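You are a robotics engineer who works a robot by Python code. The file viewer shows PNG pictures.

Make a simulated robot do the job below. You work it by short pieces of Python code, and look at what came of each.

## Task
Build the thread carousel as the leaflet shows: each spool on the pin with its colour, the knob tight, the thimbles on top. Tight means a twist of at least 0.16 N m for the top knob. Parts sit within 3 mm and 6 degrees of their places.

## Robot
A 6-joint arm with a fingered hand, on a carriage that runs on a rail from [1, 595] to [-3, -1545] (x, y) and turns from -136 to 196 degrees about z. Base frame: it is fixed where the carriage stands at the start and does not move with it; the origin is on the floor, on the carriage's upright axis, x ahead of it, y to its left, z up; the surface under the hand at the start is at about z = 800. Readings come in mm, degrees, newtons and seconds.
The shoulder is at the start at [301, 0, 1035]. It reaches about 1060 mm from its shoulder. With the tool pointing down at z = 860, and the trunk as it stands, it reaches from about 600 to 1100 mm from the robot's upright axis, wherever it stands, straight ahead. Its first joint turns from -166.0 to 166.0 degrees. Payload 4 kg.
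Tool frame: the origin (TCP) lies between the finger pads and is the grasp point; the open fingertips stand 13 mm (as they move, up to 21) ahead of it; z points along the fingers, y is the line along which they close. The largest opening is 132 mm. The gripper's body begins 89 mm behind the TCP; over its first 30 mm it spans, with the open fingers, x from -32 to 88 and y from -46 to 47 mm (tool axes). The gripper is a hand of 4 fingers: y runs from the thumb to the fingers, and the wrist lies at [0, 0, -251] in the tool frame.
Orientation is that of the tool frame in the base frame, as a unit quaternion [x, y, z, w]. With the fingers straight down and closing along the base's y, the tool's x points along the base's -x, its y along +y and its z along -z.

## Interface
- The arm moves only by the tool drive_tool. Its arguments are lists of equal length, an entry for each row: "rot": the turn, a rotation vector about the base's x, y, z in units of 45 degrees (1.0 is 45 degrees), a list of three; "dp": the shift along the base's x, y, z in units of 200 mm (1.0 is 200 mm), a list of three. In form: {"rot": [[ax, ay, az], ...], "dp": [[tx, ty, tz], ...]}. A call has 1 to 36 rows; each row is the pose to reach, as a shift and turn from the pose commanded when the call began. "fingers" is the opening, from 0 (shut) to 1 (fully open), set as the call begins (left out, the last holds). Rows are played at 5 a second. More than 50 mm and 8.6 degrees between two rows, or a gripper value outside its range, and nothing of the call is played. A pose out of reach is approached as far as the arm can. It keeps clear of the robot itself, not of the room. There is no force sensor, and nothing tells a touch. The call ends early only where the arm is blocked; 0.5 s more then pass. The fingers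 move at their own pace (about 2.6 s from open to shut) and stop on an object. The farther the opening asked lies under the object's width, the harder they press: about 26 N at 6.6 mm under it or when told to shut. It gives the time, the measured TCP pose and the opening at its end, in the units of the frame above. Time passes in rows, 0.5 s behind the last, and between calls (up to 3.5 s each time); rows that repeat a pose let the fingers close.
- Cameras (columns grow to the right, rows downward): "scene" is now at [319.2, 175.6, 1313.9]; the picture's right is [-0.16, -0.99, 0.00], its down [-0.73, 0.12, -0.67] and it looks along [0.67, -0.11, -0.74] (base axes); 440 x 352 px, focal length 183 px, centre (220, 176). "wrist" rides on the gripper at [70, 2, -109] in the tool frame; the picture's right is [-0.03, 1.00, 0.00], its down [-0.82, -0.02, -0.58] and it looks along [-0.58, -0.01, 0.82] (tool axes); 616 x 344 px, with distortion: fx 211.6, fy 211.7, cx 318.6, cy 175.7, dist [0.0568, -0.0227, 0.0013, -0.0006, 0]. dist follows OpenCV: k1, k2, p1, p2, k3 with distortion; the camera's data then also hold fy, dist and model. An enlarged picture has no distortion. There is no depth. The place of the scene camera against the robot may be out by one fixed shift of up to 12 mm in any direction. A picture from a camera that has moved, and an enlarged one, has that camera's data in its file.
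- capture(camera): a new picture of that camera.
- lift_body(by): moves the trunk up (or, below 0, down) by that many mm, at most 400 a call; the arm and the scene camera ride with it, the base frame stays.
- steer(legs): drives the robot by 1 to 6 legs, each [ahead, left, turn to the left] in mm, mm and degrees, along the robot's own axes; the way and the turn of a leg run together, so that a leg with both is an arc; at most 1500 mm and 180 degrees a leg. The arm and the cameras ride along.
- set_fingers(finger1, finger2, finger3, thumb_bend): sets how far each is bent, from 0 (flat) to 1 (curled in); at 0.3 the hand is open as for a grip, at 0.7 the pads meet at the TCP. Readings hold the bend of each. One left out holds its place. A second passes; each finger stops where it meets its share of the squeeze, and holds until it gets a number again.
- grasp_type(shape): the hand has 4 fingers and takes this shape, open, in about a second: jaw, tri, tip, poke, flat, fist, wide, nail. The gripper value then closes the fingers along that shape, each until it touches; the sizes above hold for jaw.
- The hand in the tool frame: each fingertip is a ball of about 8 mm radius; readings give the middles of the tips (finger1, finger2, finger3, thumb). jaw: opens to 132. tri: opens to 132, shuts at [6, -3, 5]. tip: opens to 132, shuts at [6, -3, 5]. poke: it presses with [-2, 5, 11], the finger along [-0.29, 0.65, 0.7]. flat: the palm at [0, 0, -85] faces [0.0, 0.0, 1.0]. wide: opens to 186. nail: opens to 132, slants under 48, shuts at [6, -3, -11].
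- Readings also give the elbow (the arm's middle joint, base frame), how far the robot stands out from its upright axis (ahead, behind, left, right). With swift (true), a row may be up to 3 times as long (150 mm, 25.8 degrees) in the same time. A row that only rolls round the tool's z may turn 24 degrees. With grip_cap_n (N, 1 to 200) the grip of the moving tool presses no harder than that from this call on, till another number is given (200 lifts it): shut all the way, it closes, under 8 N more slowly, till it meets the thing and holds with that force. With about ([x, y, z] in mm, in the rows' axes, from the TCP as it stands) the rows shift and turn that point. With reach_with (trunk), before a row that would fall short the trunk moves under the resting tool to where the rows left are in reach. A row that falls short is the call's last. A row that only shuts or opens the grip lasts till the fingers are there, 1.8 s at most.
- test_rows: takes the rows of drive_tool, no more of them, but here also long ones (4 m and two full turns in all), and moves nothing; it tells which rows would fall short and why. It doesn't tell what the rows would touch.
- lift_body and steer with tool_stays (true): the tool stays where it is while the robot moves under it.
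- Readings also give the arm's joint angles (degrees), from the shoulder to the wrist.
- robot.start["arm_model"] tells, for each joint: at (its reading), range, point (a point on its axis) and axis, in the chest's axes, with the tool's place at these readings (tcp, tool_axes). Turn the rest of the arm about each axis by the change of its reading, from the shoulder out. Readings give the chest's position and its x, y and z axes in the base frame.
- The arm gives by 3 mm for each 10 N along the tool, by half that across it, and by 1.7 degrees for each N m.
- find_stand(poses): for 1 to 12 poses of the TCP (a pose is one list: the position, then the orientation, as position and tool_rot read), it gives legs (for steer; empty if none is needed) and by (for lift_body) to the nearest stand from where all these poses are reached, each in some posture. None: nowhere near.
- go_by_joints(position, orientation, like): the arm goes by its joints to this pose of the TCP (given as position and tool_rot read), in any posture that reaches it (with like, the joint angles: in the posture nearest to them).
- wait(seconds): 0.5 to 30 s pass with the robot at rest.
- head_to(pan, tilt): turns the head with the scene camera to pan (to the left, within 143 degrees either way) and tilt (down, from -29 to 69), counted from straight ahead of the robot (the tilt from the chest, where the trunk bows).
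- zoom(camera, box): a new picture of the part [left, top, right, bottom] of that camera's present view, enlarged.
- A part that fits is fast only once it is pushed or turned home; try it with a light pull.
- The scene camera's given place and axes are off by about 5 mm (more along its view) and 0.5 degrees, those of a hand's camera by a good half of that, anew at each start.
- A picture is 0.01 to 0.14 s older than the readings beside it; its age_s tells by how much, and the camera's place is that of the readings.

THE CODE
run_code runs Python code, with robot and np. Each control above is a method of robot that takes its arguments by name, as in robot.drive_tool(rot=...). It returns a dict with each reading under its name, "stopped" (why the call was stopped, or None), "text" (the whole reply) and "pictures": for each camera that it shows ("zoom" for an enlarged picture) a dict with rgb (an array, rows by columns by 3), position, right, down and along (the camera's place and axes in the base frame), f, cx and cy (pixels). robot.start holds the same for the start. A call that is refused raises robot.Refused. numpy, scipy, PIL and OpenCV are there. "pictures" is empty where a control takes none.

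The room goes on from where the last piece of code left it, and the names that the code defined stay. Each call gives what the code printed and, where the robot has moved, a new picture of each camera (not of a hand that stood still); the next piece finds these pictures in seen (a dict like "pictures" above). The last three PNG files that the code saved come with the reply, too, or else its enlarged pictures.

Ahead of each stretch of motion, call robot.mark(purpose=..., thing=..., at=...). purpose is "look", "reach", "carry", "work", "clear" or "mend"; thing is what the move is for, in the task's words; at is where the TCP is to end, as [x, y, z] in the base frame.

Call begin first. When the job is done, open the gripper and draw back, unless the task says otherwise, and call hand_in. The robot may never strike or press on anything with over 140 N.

Request:
begin()

```text
The code runs in /workdir/runs/start0.
time_s: 0.0
position: [570.1, 252.4, 1137.7]
tool_rot: [-0.001, 1.0, 0.0, 0.0]
finger_gap: 131.8
shape: jaw
bend: [0.3, 0.3, 0.3, 0.3]
fingertips: [[18.0, 73.6, 4.9], [-17.6, 74.1, 4.6], [-17.8, -74.0, 5.1], [17.5, -73.7, 5.7]]
joint angles: [-43.2, -5.6, 0.0, 112.6, 0.0, 73.0, -46.8]
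elbow: [299.9, -0.6, 1461.1]
trunk travel left (down, up): [-350.0, 278.0]
robot x, y, heading: [-3.7, -0.2, 0.1]
stands out: [627.0, 300.0, 825.0, 1775.0]
chest position: [300.3, -1.2, 1034.0]
chest axes: [[1.0, 0.0, 0.0], [0.0, 1.0, 0.0], [0.0, 0.0, 1.0]]
head pan, tilt: [-9.2, 47.6]
at 0 s; pictures: scene, wrist
```

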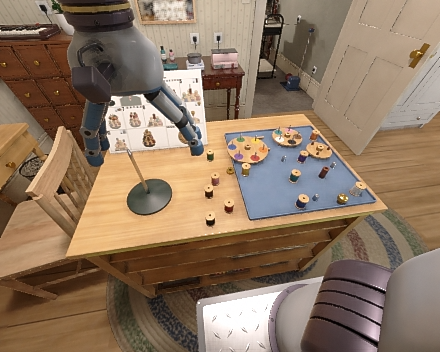

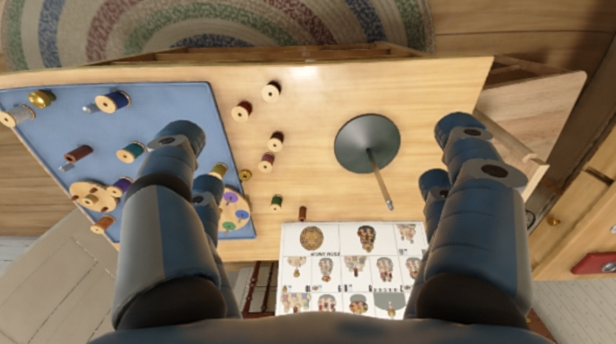

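```python
import numpy as np, cv2
from PIL import Image
print(robot.start.keys())
print(robot.start['arm_model'])
for k,v in robot.start['pictures'].items():
    print(k,{a:b for a,b in v.items() if a!='rgb'})
z=robot.zoom(camera='wrist',box=[270,210,440,320])
Image.fromarray(z['pictures']['zoom']['rgb']).save('a.png')
print(z['text'], z['pictures']['zoom']['rgb'].shape)
z=robot.zoom(camera='scene',box=[95,65,215,160])
Image.fromarray(z['pictures']['zoom']['rgb']).save('b.png')
z=robot.zoom(camera='scene',box=[195,105,385,235])
Image.fromarray(z['pictures']['zoom']['rgb']).save('c.png')
print(z['text'], z['pictures']['zoom']['rgb'].shape)
```

```text
dict_keys(['stopped', 'text', 'time_s', 'position', 'tool_rot', 'finger_gap', 'shape', 'bend', 'fingertips', 'joint angles', 'elbow', 'trunk travel left (down, up)', 'robot x, y, heading', 'stands out', 'chest position', 'chest axes', 'head pan, tilt', 'pictures', 'arm_model'])
{'at': [-43.15, -5.64, 0.0, 112.6, 0.0, 73.04, -46.84], 'range': [[-164.0, 164.0], [-84.0, 118.0], [0.0, 0.0], [2.0, 147.0], [-164.0, 164.0], [-115.0, 115.0], [-172.0, 172.0]], 'point': [[0.0, 0.0, -162.5], [0.0, 0.0, 0.0], [-9.1, -8.6, 126.6], [-1.3, -1.2, 425.9], [91.2, 85.5, 429.1], [269.6, 252.7, 354.5], [269.6, 252.7, 284.5]], 'axis': [[0.0, 0.0, -1.0], [-0.6839, 0.7295, 0.0], [0.0, 0.0, 0.0], [-0.6839, 0.7295, 0.0], [0.6978, 0.6542, -0.2918], [-0.684, 0.7295, -0.0001], [0.0, -0.0001, -1.0]], 'slides': [False, False, False, False, False, False, False], 'tcp': [269.6, 252.7, 103.1], 'tool_axes': [[-1.0, 0.0, 0.0], [0.0, 1.0, -0.0001], [0.0, -0.0001, -1.0]]}
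scene {'position': array([ 319.2,  175.6, 1313.9]), 'right': array([-0.16  , -0.9871,  0.    ]), 'down': array([-0.7288,  0.1181, -0.6745]), 'along': array([ 0.6658, -0.1079, -0.7383]), 'f': 183.1, 'cx': 220.0, 'cy': 176.0, 'age_s': 0.122}
wrist {'position': array([ 501.3,  256.2, 1246.5]), 'right': array([ 2.410e-02,  9.997e-01, -9.000e-04]), 'down': array([ 0.8164, -0.0191,  0.5772]), 'along': array([ 0.577 , -0.0145, -0.8166]), 'f': 211.6, 'cx': 318.6, 'cy': 175.7, 'fy': 211.7, 'dist': array([ 0.0568, -0.0227,  0.0013, -0.0006,  0.    ]), 'model': 'radial', 'age_s': 0.094}
3.23 times; it has an f, cx and cy of its own (346, 616, 3)
2.32 times; it has an f, cx and cy of its own (352, 440, 3)
at 0 s; pictures: a.png, b.png, c.png
```

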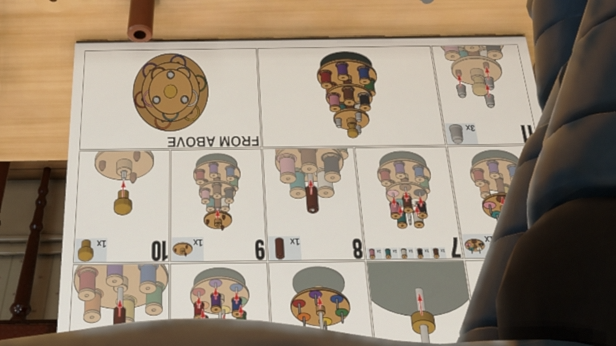

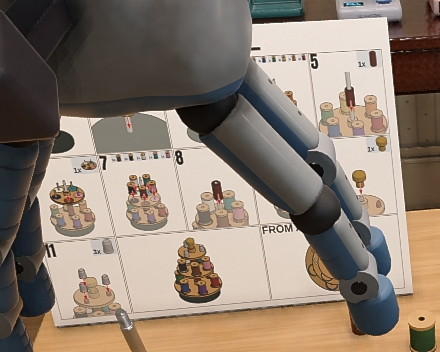

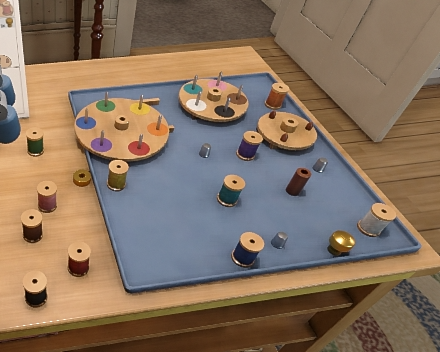

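```python
def Z(cam,box,name=None,rot=False,scale=1):
    z=robot.zoom(camera=cam,box=list(box))['pictures']['zoom']
    if name:
        im=Image.fromarray(z['rgb'])
        if rot: im=im.rotate(180)
        if scale!=1: im=im.resize((int(im.width*scale),int(im.height*scale)),Image.LANCZOS)
        im.save(name)
    return z
Z('wrist',[270,250,360,320],'a.png',True,2)
Z('wrist',[345,250,435,320],'b.png',True,2)
Z('wrist',[270,212,430,265],'c.png',True,2)
```

```text
at 0 s; pictures: a.png, b.png, c.png
```

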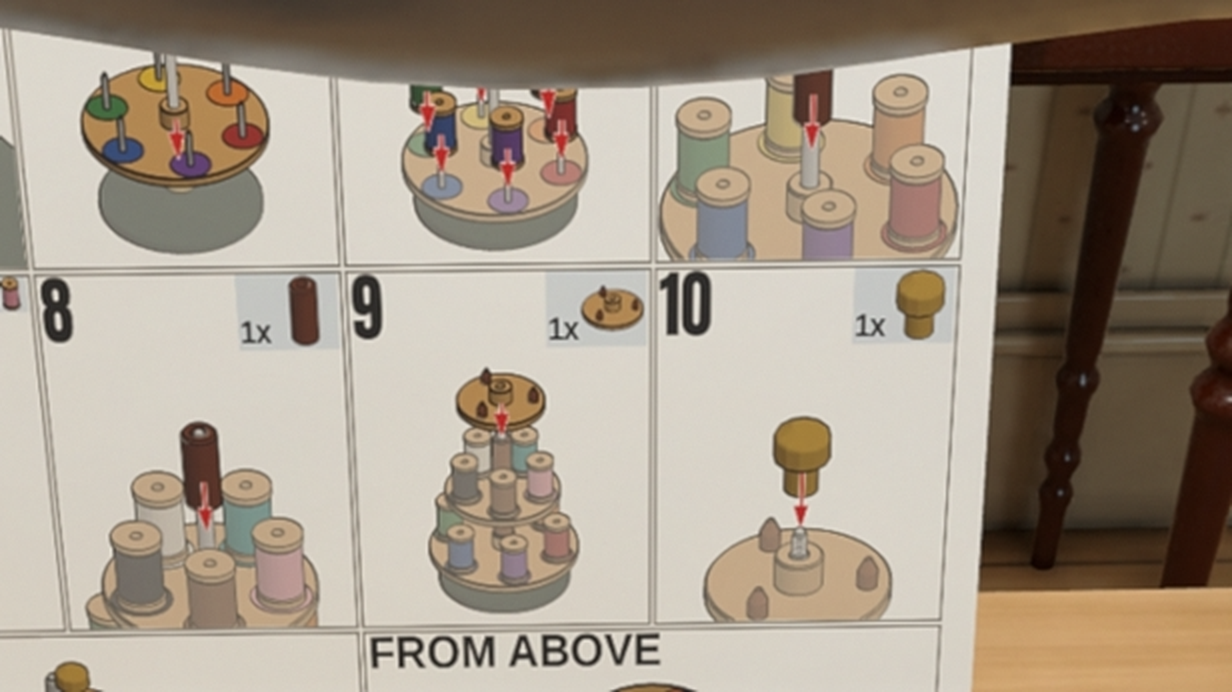

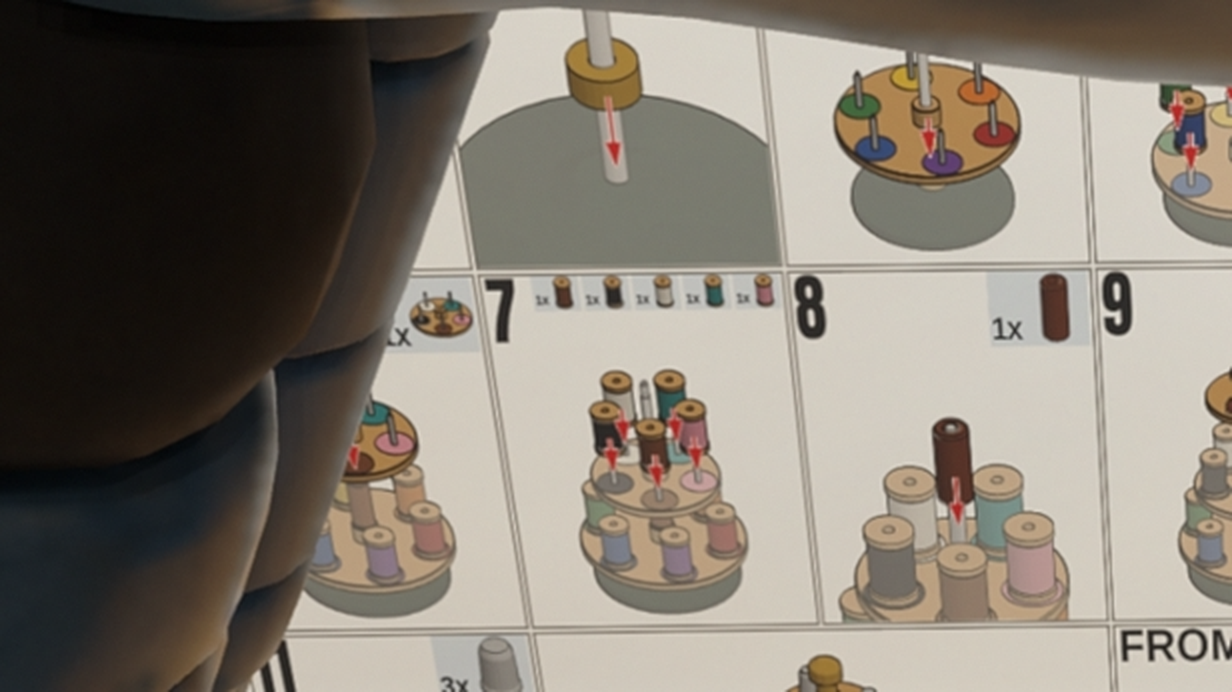

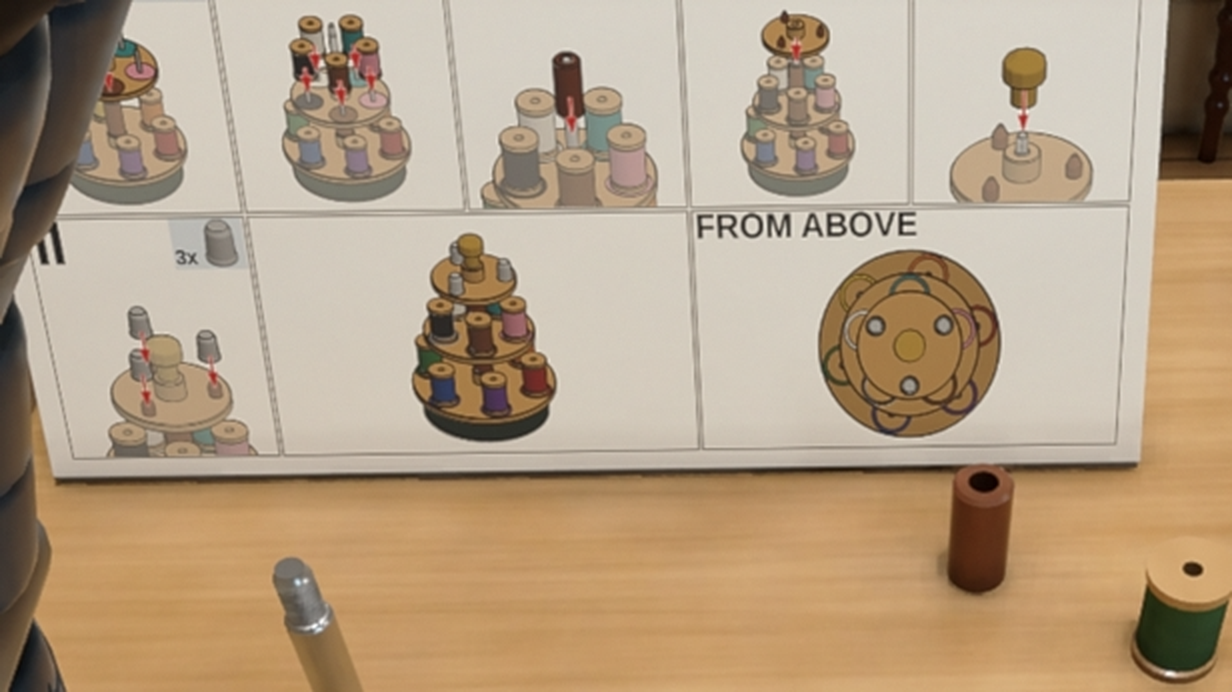

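```python
z1=Z('scene',[222,120,295,178],'a.png',False,2)
z2=Z('scene',[268,115,341,173],'b.png',False,2)
z3=Z('scene',[285,155,375,227],'c.png',False,2)
```

```text
at 0 s; pictures: a.png, b.png, c.png
```

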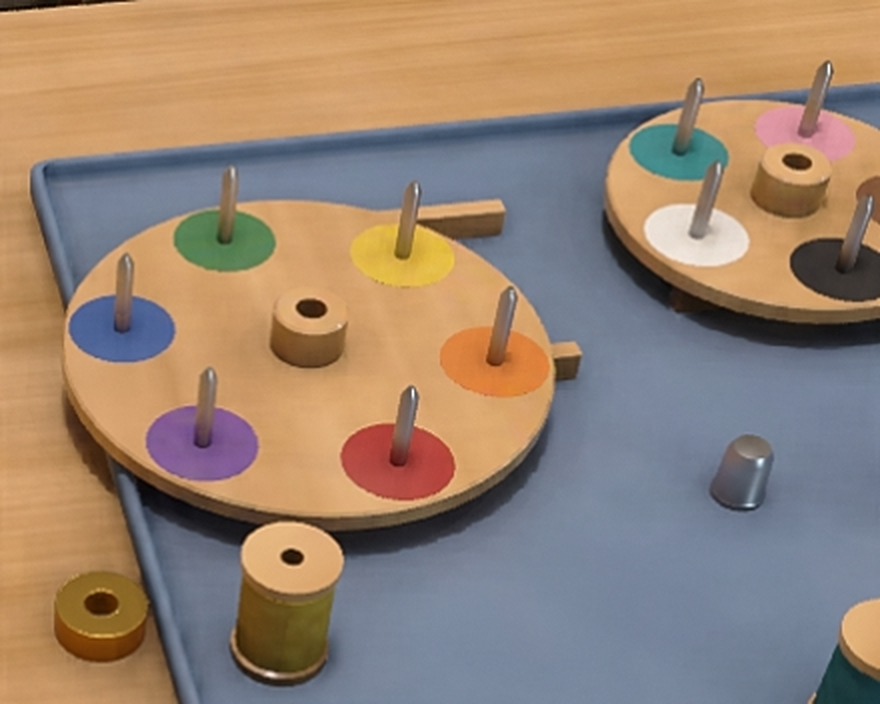

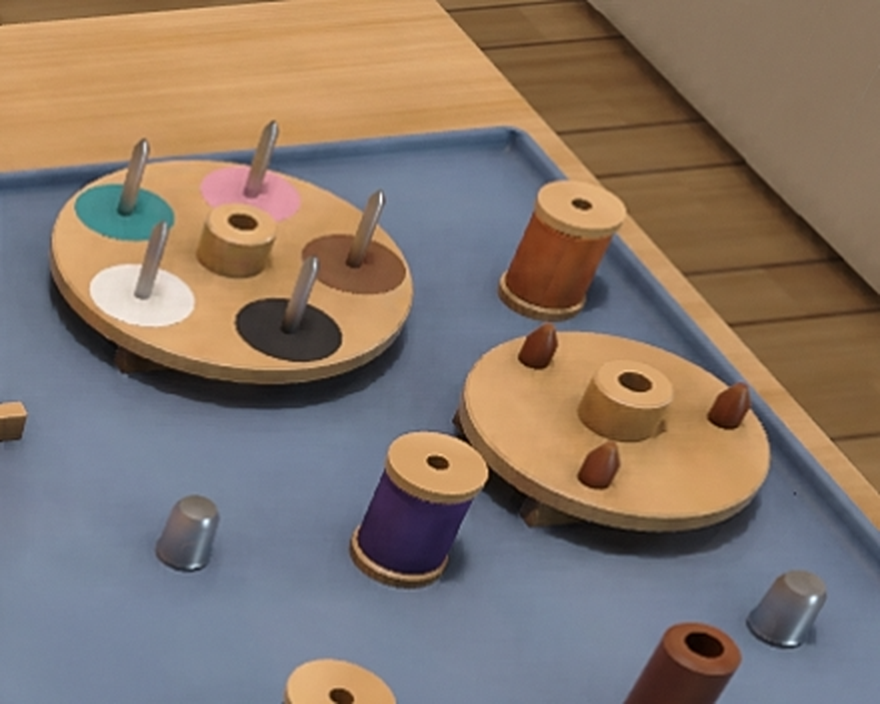

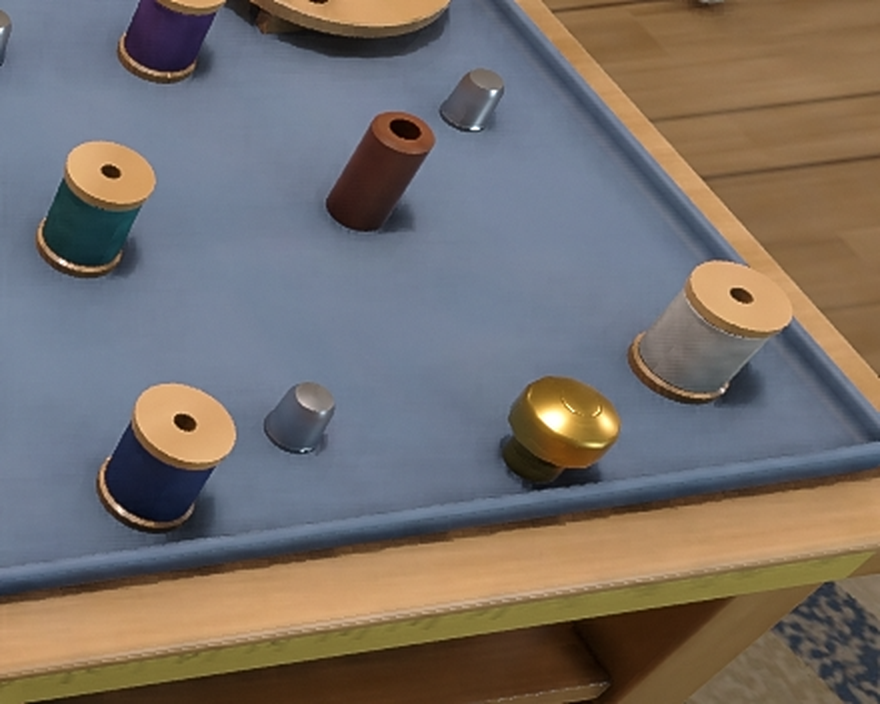

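```python
z4=Z('scene',[180,143,280,230],'a.png',False,2)
z5=Z('scene',[108,140,198,220],'b.png',False,2)
z6=Z('scene',[130,65,210,125],'c.png',False,2)
```

```text
at 0 s; pictures: a.png, b.png, c.png
```

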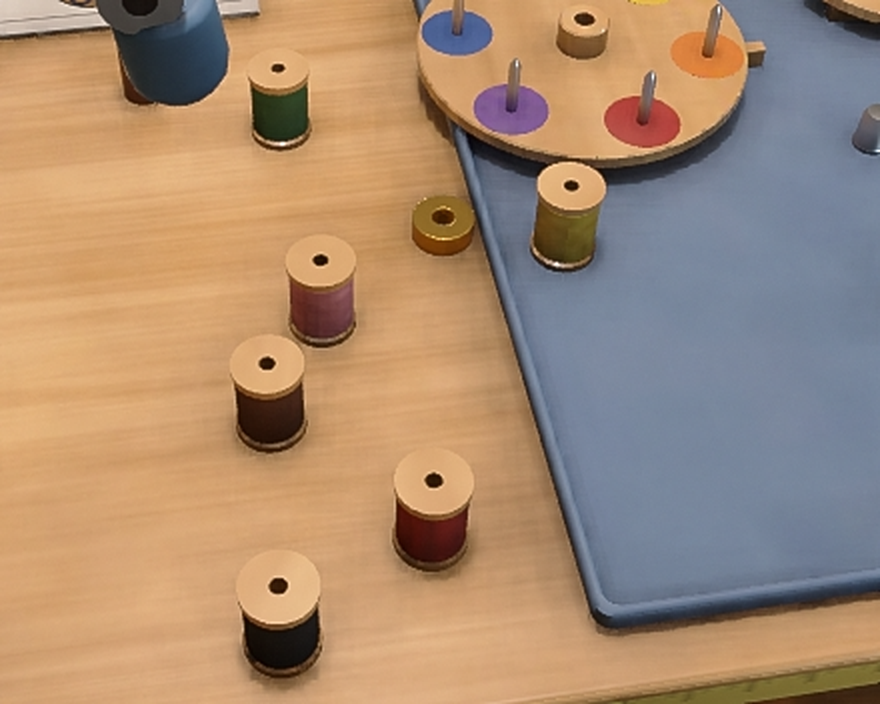

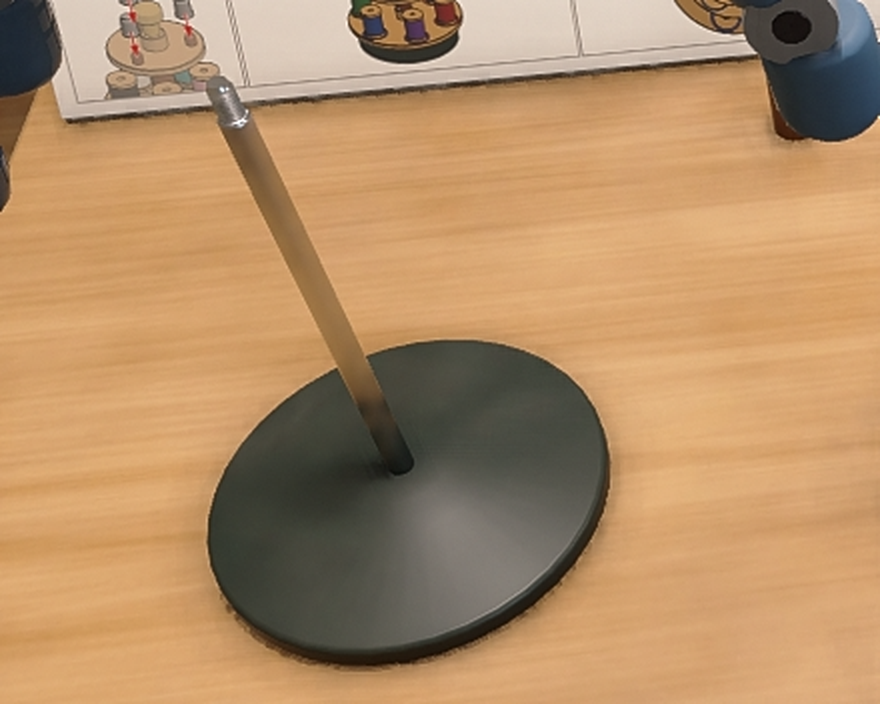

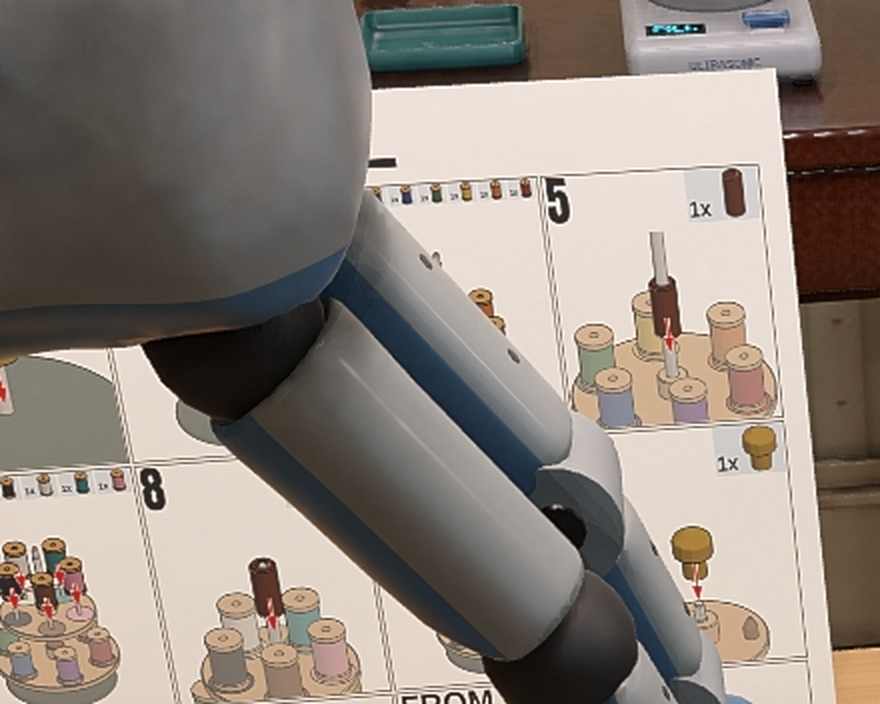

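```python
import time
print({a:b for a,b in z4.items() if a!='rgb'})
def ray(p,u,v,s=1):
    # pixel in picture scaled by s
    u=(u+0.5)/s-0.5; v=(v+0.5)/s-0.5
    if 'dist' in p and p['dist'] is not None and np.any(p['dist']):
        K=np.array([[p['f'],0,p['cx']],[0,p.get('fy',p['f']),p['cy']],[0,0,1]])
        x,y=cv2.undistortPoints(np.array([[[u,v]]],float),K,np.array(p['dist']))[0,0]
    else:
        x=(u-p['cx'])/p['f']; y=(v-p['cy'])/p.get('fy',p['f'])
    d=np.array(p['along'])+x*np.array(p['right'])+y*np.array(p['down'])
    return np.array(p['position'],float), d/np.linalg.norm(d)
def atz(p,u,v,z,s=1):
    o,d=ray(p,u,v,s); return o+d*(z-o[2])/d[2]
def proj(p,X,s=1):
    X=np.atleast_2d(np.array(X,float))-p['position']
    c=np.stack([X@p['right'],X@p['down'],X@p['along']],1)
    x=c[:,0]/c[:,2]; y=c[:,1]/c[:,2]
    if 'dist' in p and p['dist'] is not None and np.any(p['dist']):
        k1,k2,p1,p2,k3=p['dist']; r2=x*x+y*y; g=1+k1*r2+k2*r2*r2+k3*r2**3
        x,y=x*g+2*p1*x*y+p2*(r2+2*x*x), y*g+p1*(r2+2*y*y)+2*p2*x*y
    uv=np.stack([p['f']*x+p['cx'],p.get('fy',p['f'])*y+p['cy']],1)
    return (uv+0.5)*s-0.5
def tri(*rays):
    A=np.zeros((3,3));b=np.zeros(3)
    for o,d in rays:
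        M=np.eye(3)-np.outer(d,d);A+=M;b+=M@o
    X=np.linalg.solve(A,b)
    return X,[round(float(np.linalg.norm(np.cross(X-o,d))),2) for o,d in rays]
w1=Z('wrist',[200,70,330,230],'a.png',False,2)
w2=Z('wrist',[320,105,430,220],'b.png',False,2)
w3=Z('wrist',[0,70,170,245],'c.png',False,2)
print({a:b for a,b in w3.items() if a!='rgb'})
```

```text
{'position': array([ 319.2,  175.6, 1313.9]), 'right': array([-0.16  , -0.9871,  0.    ]), 'down': array([-0.7288,  0.1181, -0.6745]), 'along': array([ 0.6658, -0.1079, -0.7383]), 'f': 740.8, 'cx': 179.5, 'cy': 133.5, 'age_s': 0.122}
{'position': array([ 501.3,  256.2, 1246.5]), 'right': array([ 2.410e-02,  9.997e-01, -9.000e-04]), 'down': array([ 0.8164, -0.0191,  0.5772]), 'along': array([ 0.577 , -0.0145, -0.8166]), 'f': 420.9, 'cx': 768.2, 'cy': 211.6, 'age_s': 0.094}
at 0 s; pictures: a.png, b.png, c.png
```

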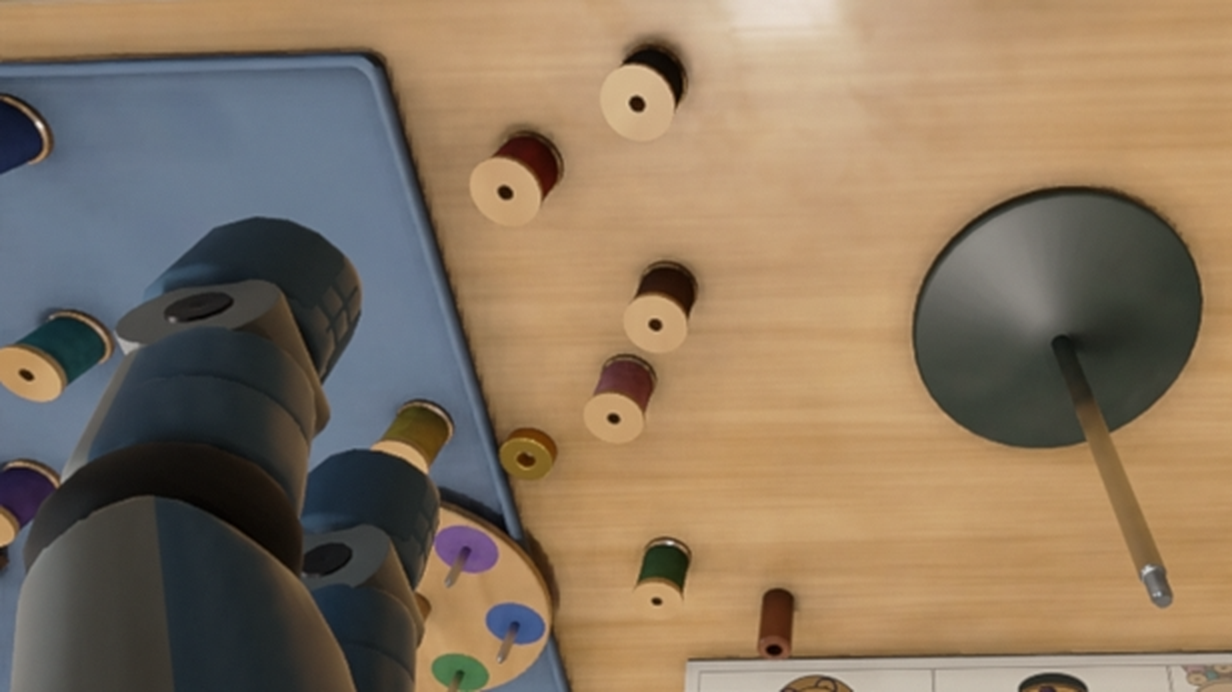

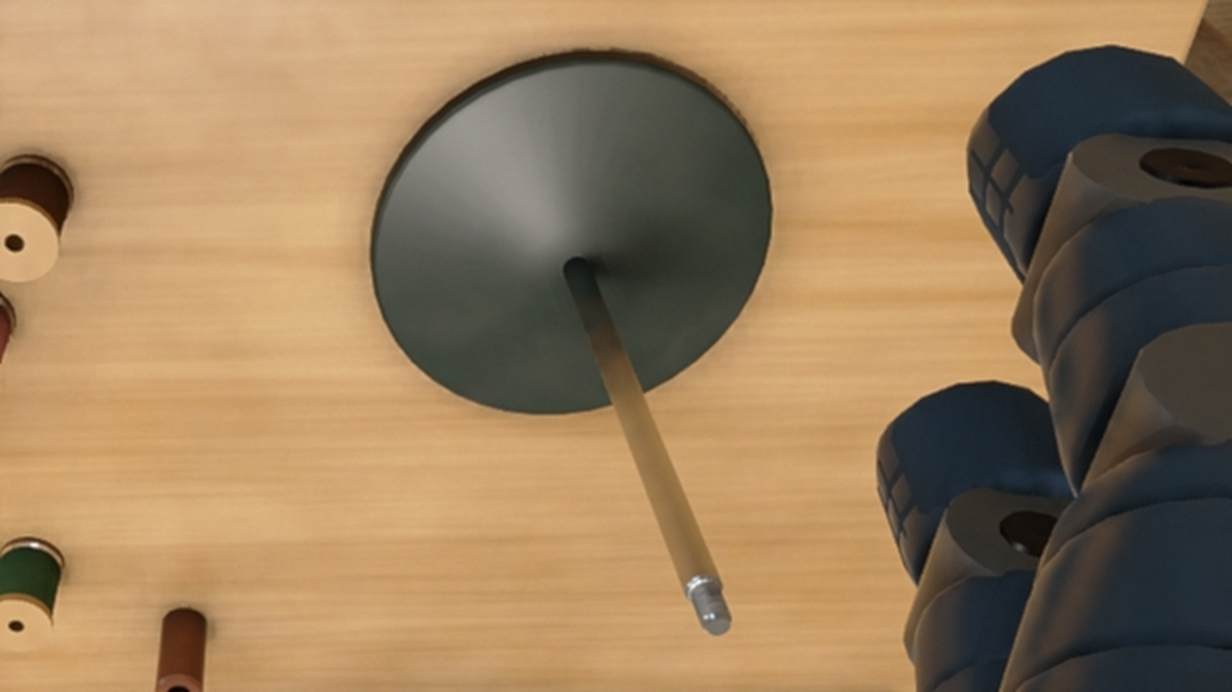

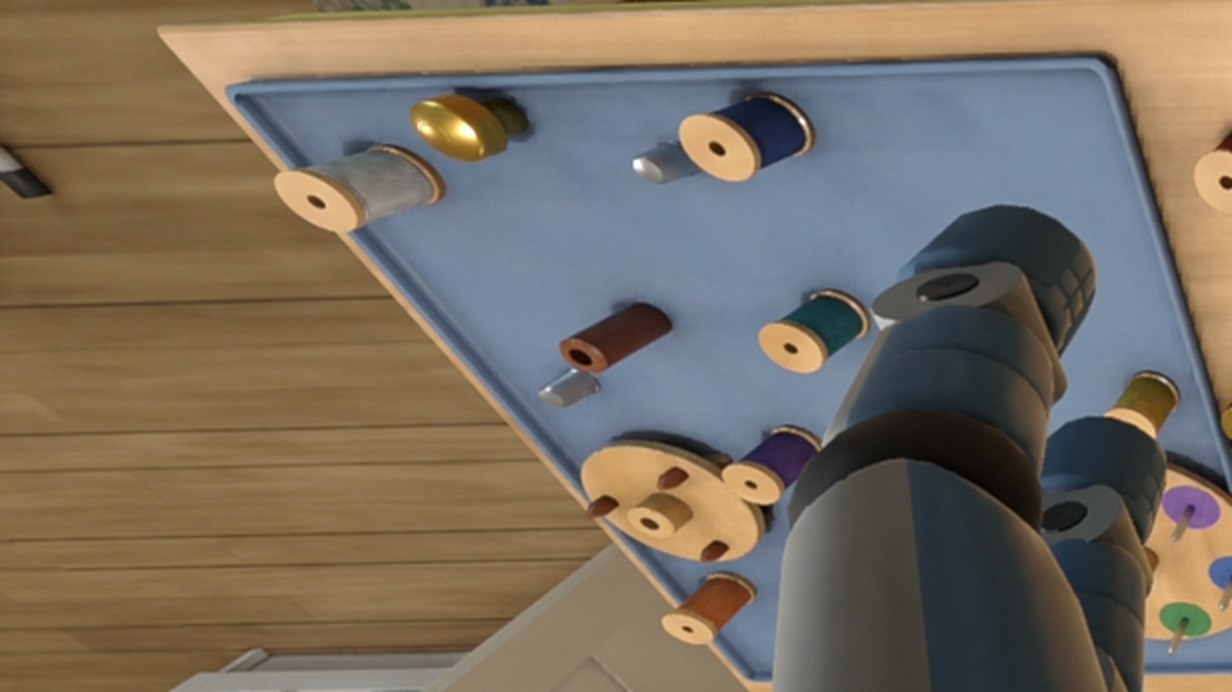

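```python
pairs={
'black':((z4,278,586),(w1,637,103)),
'red':((z4,433,480),(w1,505,192)),
'brown':((z4,267,363),(w1,655,324)),
'pink':((z4,320,260),(w1,613,418)),
'green':((z4,278,68),(w1,656,601)),
'collar':((z4,443,217),(w1,527,458)),
'white':((z3,741,295),(w3,316,201)),
'blue':((z3,184,422),(w3,717,148)),
'teal':((z3,111,171),(w3,791,348)),
'sleeveR':((z3,404,129),(w3,581,356)),
'purple':((z2,437,462),(w3,751,484)),
'orange':((z2,582,204),(w3,688,628)),
'toptray':((z2,634,381),(w3,650,522)),
'rodtip':((z5,219,84),(w2,717,624)),
'rodbase':((z5,401,464),(w2,578,268)),
'pinpurple':((z1,208,371),(w1,448,584)),
'pinblue':((z1,126,257),(w1,501,660)),
'knob':((z3,582,403),(w3,432,125)),
'th1':((z3,315,397),(w3,647,169)),
'th2':((z3,487,81),(w3,550,396)),
}
for k,(a,b) in pairs.items():
    X,e=tri(ray(*a,s=2),ray(*b,s=2)); print(k,X.round(1),e)
```

```text
black [607.5 160.2 821.8] [0.44, 0.44]
red [645.6  92.9 821.6] [0.27, 0.27]
brown [718.7 151.4 816.7] [0.48, 0.48]
pink [776.2 119.9 815.4] [0.02, 0.02]
green [923.8 121.2 807.2] [0.06, 0.06]
collar [825.5  51.3 782.2] [0.28, 0.28]
white [ 639.6 -367.7  829.9] [2.73, 2.73]
blue [ 618.3 -147.6  831. ] [1.94, 1.94]
teal [ 733.  -176.4  826.8] [1.66, 1.66]
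sleeveR [ 732.  -292.6  832.2] [2.11, 2.11]
purple [ 832.5 -257.4  825.3] [1.97, 1.97]
orange [ 972.  -388.4  820.8] [1.7, 1.7]
toptray [ 869.1 -352.9  818.8] [1.65, 1.65]
rodtip [762.9 372.4 979.7] [2.88, 2.88]
rodbase [746.9 365.4 795.9] [3.3, 3.3]
pinpurple [884.1   3.7 829.6] [0.8, 0.8]
pinblue [958.2  16.6 823.9] [0.6, 0.6]
knob [ 605.5 -284.   827.7] [1.11, 1.11]
th1 [ 634.5 -212.2  808.9] [1.89, 1.89]
th2 [ 775.1 -367.5  805.4] [2.08, 2.08]
at 0 s; pictures: none, as the robot has not moved
```

```python
f1=Z('wrist',[400,100,540,240],'a.png',False,2)
f2=Z('scene',[40,0,220,175],'b.png',False,2.5)
f3=Z('scene',[70,95,140,170],'c.png',False,2)
from scipy.spatial.transform import Rotation as R
S=robot.start
Rt=R.from_quat(S['tool_rot']); P=np.array(S['position'])
tips=P+Rt.apply(np.array(S['fingertips']))
print(proj(f1,tips,2)); print(proj(f2,tips,2.5)); print(proj(f3,tips,2))
```

```text
[[ 499.69218833  150.76182065]
 [ 421.05428259  402.24764772]
 [-678.58991292  423.37586459]
 [-772.7624266   182.22133916]]
[[375.78990584 785.30904475]
 [405.97466147 712.09918309]
 [868.28135965 669.76806815]
 [874.76320136 735.75193828]]
[[ 348.73201973  573.42476167]
 [ 405.07252587  436.77695472]
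 [1267.97808276  357.76500345]
 [1280.07658198  480.92533926]]
at 0 s; pictures: a.png, b.png, c.png
```

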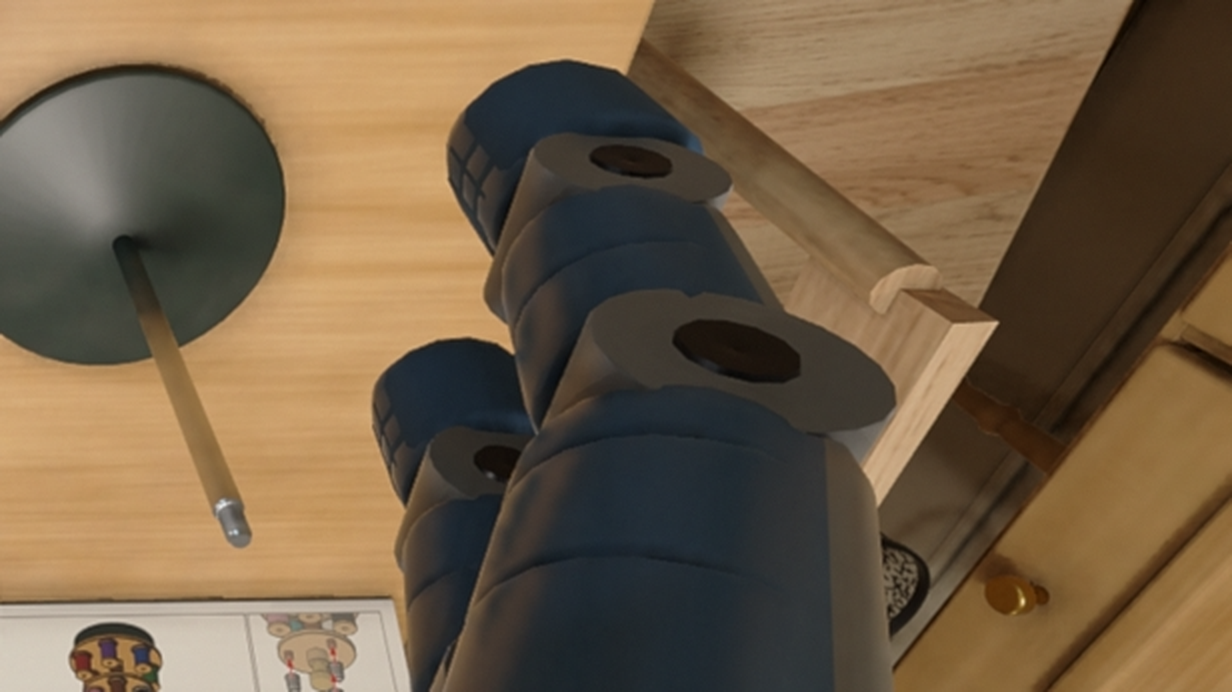

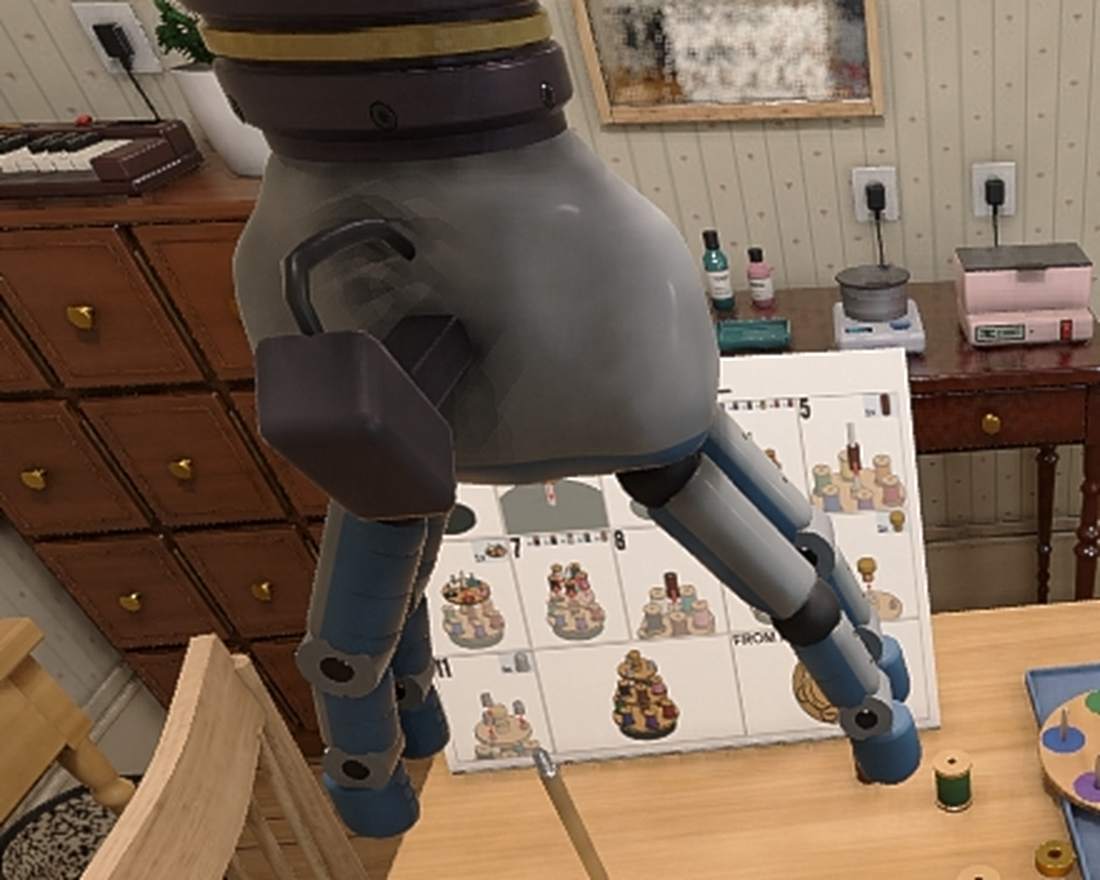

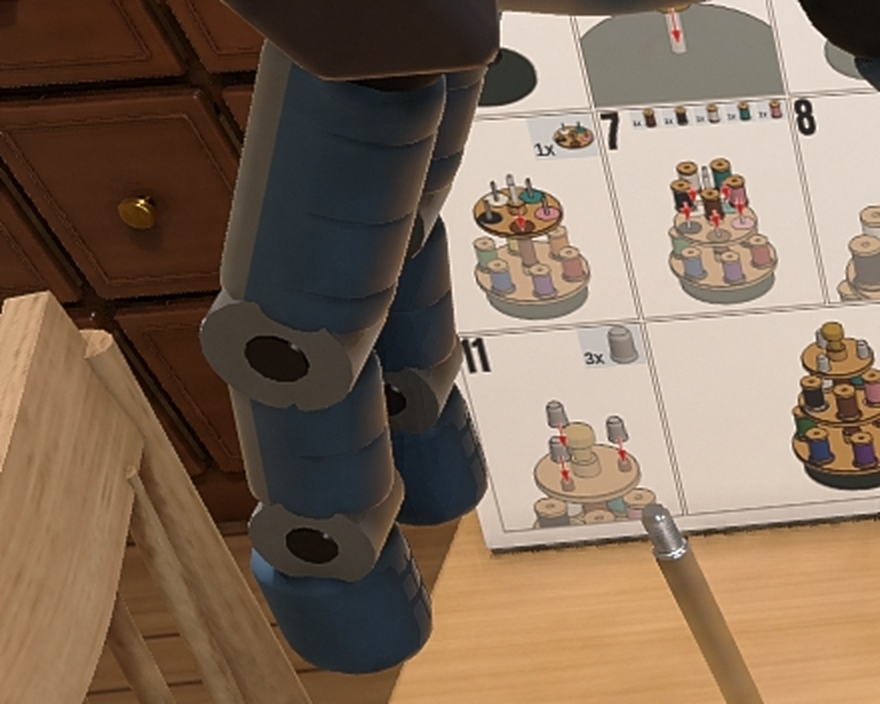

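```python
from scipy.optimize import least_squares
from scipy import ndimage as ndi
import pickle
def camnow(cam):
    p=robot.capture(camera=cam)['pictures'][cam]; return p
def zat(cam,X,zoomf=6,p=None):
    p=p or camnow(cam)
    H,W=p['rgb'].shape[:2]
    u,v=proj(p,X)[0]
    w,h=W/zoomf,H/zoomf
    l=min(max(u-w/2,0),W-w); t=min(max(v-h/2,0),H-h)
    z=robot.zoom(camera=cam,box=[int(round(l)),int(round(t)),int(round(l+w)),int(round(t+h))])['pictures']['zoom']
    z['cam']=cam
    return z
t0=time.time()
ps=camnow('scene'); pw=camnow('wrist')
z=zat('scene',[607,160,822],p=ps); print(time.time()-t0, z['f'],z['rgb'].shape)
def mosaic(cam,box,sc=6):
    p=camnow(cam); H,W=p['rgb'].shape[:2]
    l,t,r,b=box
    f=p['f']*sc
    m=dict(position=p['position'],right=p['right'],down=p['down'],along=p['along'],f=f,cx=(p['cx']-l)*sc,cy=(p['cy']-t)*sc,cam=cam)
    out=np.zeros((int((b-t)*sc),int((r-l)*sc),3),np.float32); wt=np.zeros(out.shape[:2],np.float32)
    w,h=int(W/sc),int(H/sc)
    nx=max(1,int(np.ceil((r-l-w)/(w*0.88)))+1); ny=max(1,int(np.ceil((b-t-h)/(h*0.88)))+1)
    for x in np.linspace(l,max(l,r-w),nx):
        for y in np.linspace(t,max(t,b-h),ny):
            x0=int(min(x,W-w));y0=int(min(y,H-h))
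            z=robot.zoom(camera=cam,box=[x0,y0,x0+w,y0+h])['pictures']['zoom']
            k=f/z['f']; M=np.array([[k,0,m['cx']-k*z['cx']],[0,k,m['cy']-k*z['cy']]])
            hh,ww=z['rgb'].shape[:2]
            wz=np.minimum.outer(np.minimum(np.arange(hh),np.arange(hh)[::-1]),np.minimum(np.arange(ww),np.arange(ww)[::-1])).astype(np.float32).clip(0,20)**2
            a=cv2.warpAffine(z['rgb'].astype(np.float32),M,out.shape[1::-1],flags=cv2.INTER_CUBIC,borderMode=cv2.BORDER_REPLICATE)
            wv=cv2.warpAffine(wz,M,out.shape[1::-1])
            out+=a*wv[...,None]; wt+=wv
    m['rgb']=(out/np.maximum(wt,1e-6)[...,None]).clip(0,255).astype(np.uint8)
    return m
t0=time.time()
MS0=mosaic('scene',[60,60,395,265]); print(time.time()-t0)
MW0=mosaic('wrist',[0,50,500,325]); print(time.time()-t0)
Image.fromarray(MS0['rgb']).save('a.png'); Image.fromarray(MW0['rgb']).save('b.png')
```

```text
3.9043385982513428 1088.7 (352, 440, 3)
36.69785976409912
122.56096720695496
at 0 s; pictures: none, as the robot has not moved
```

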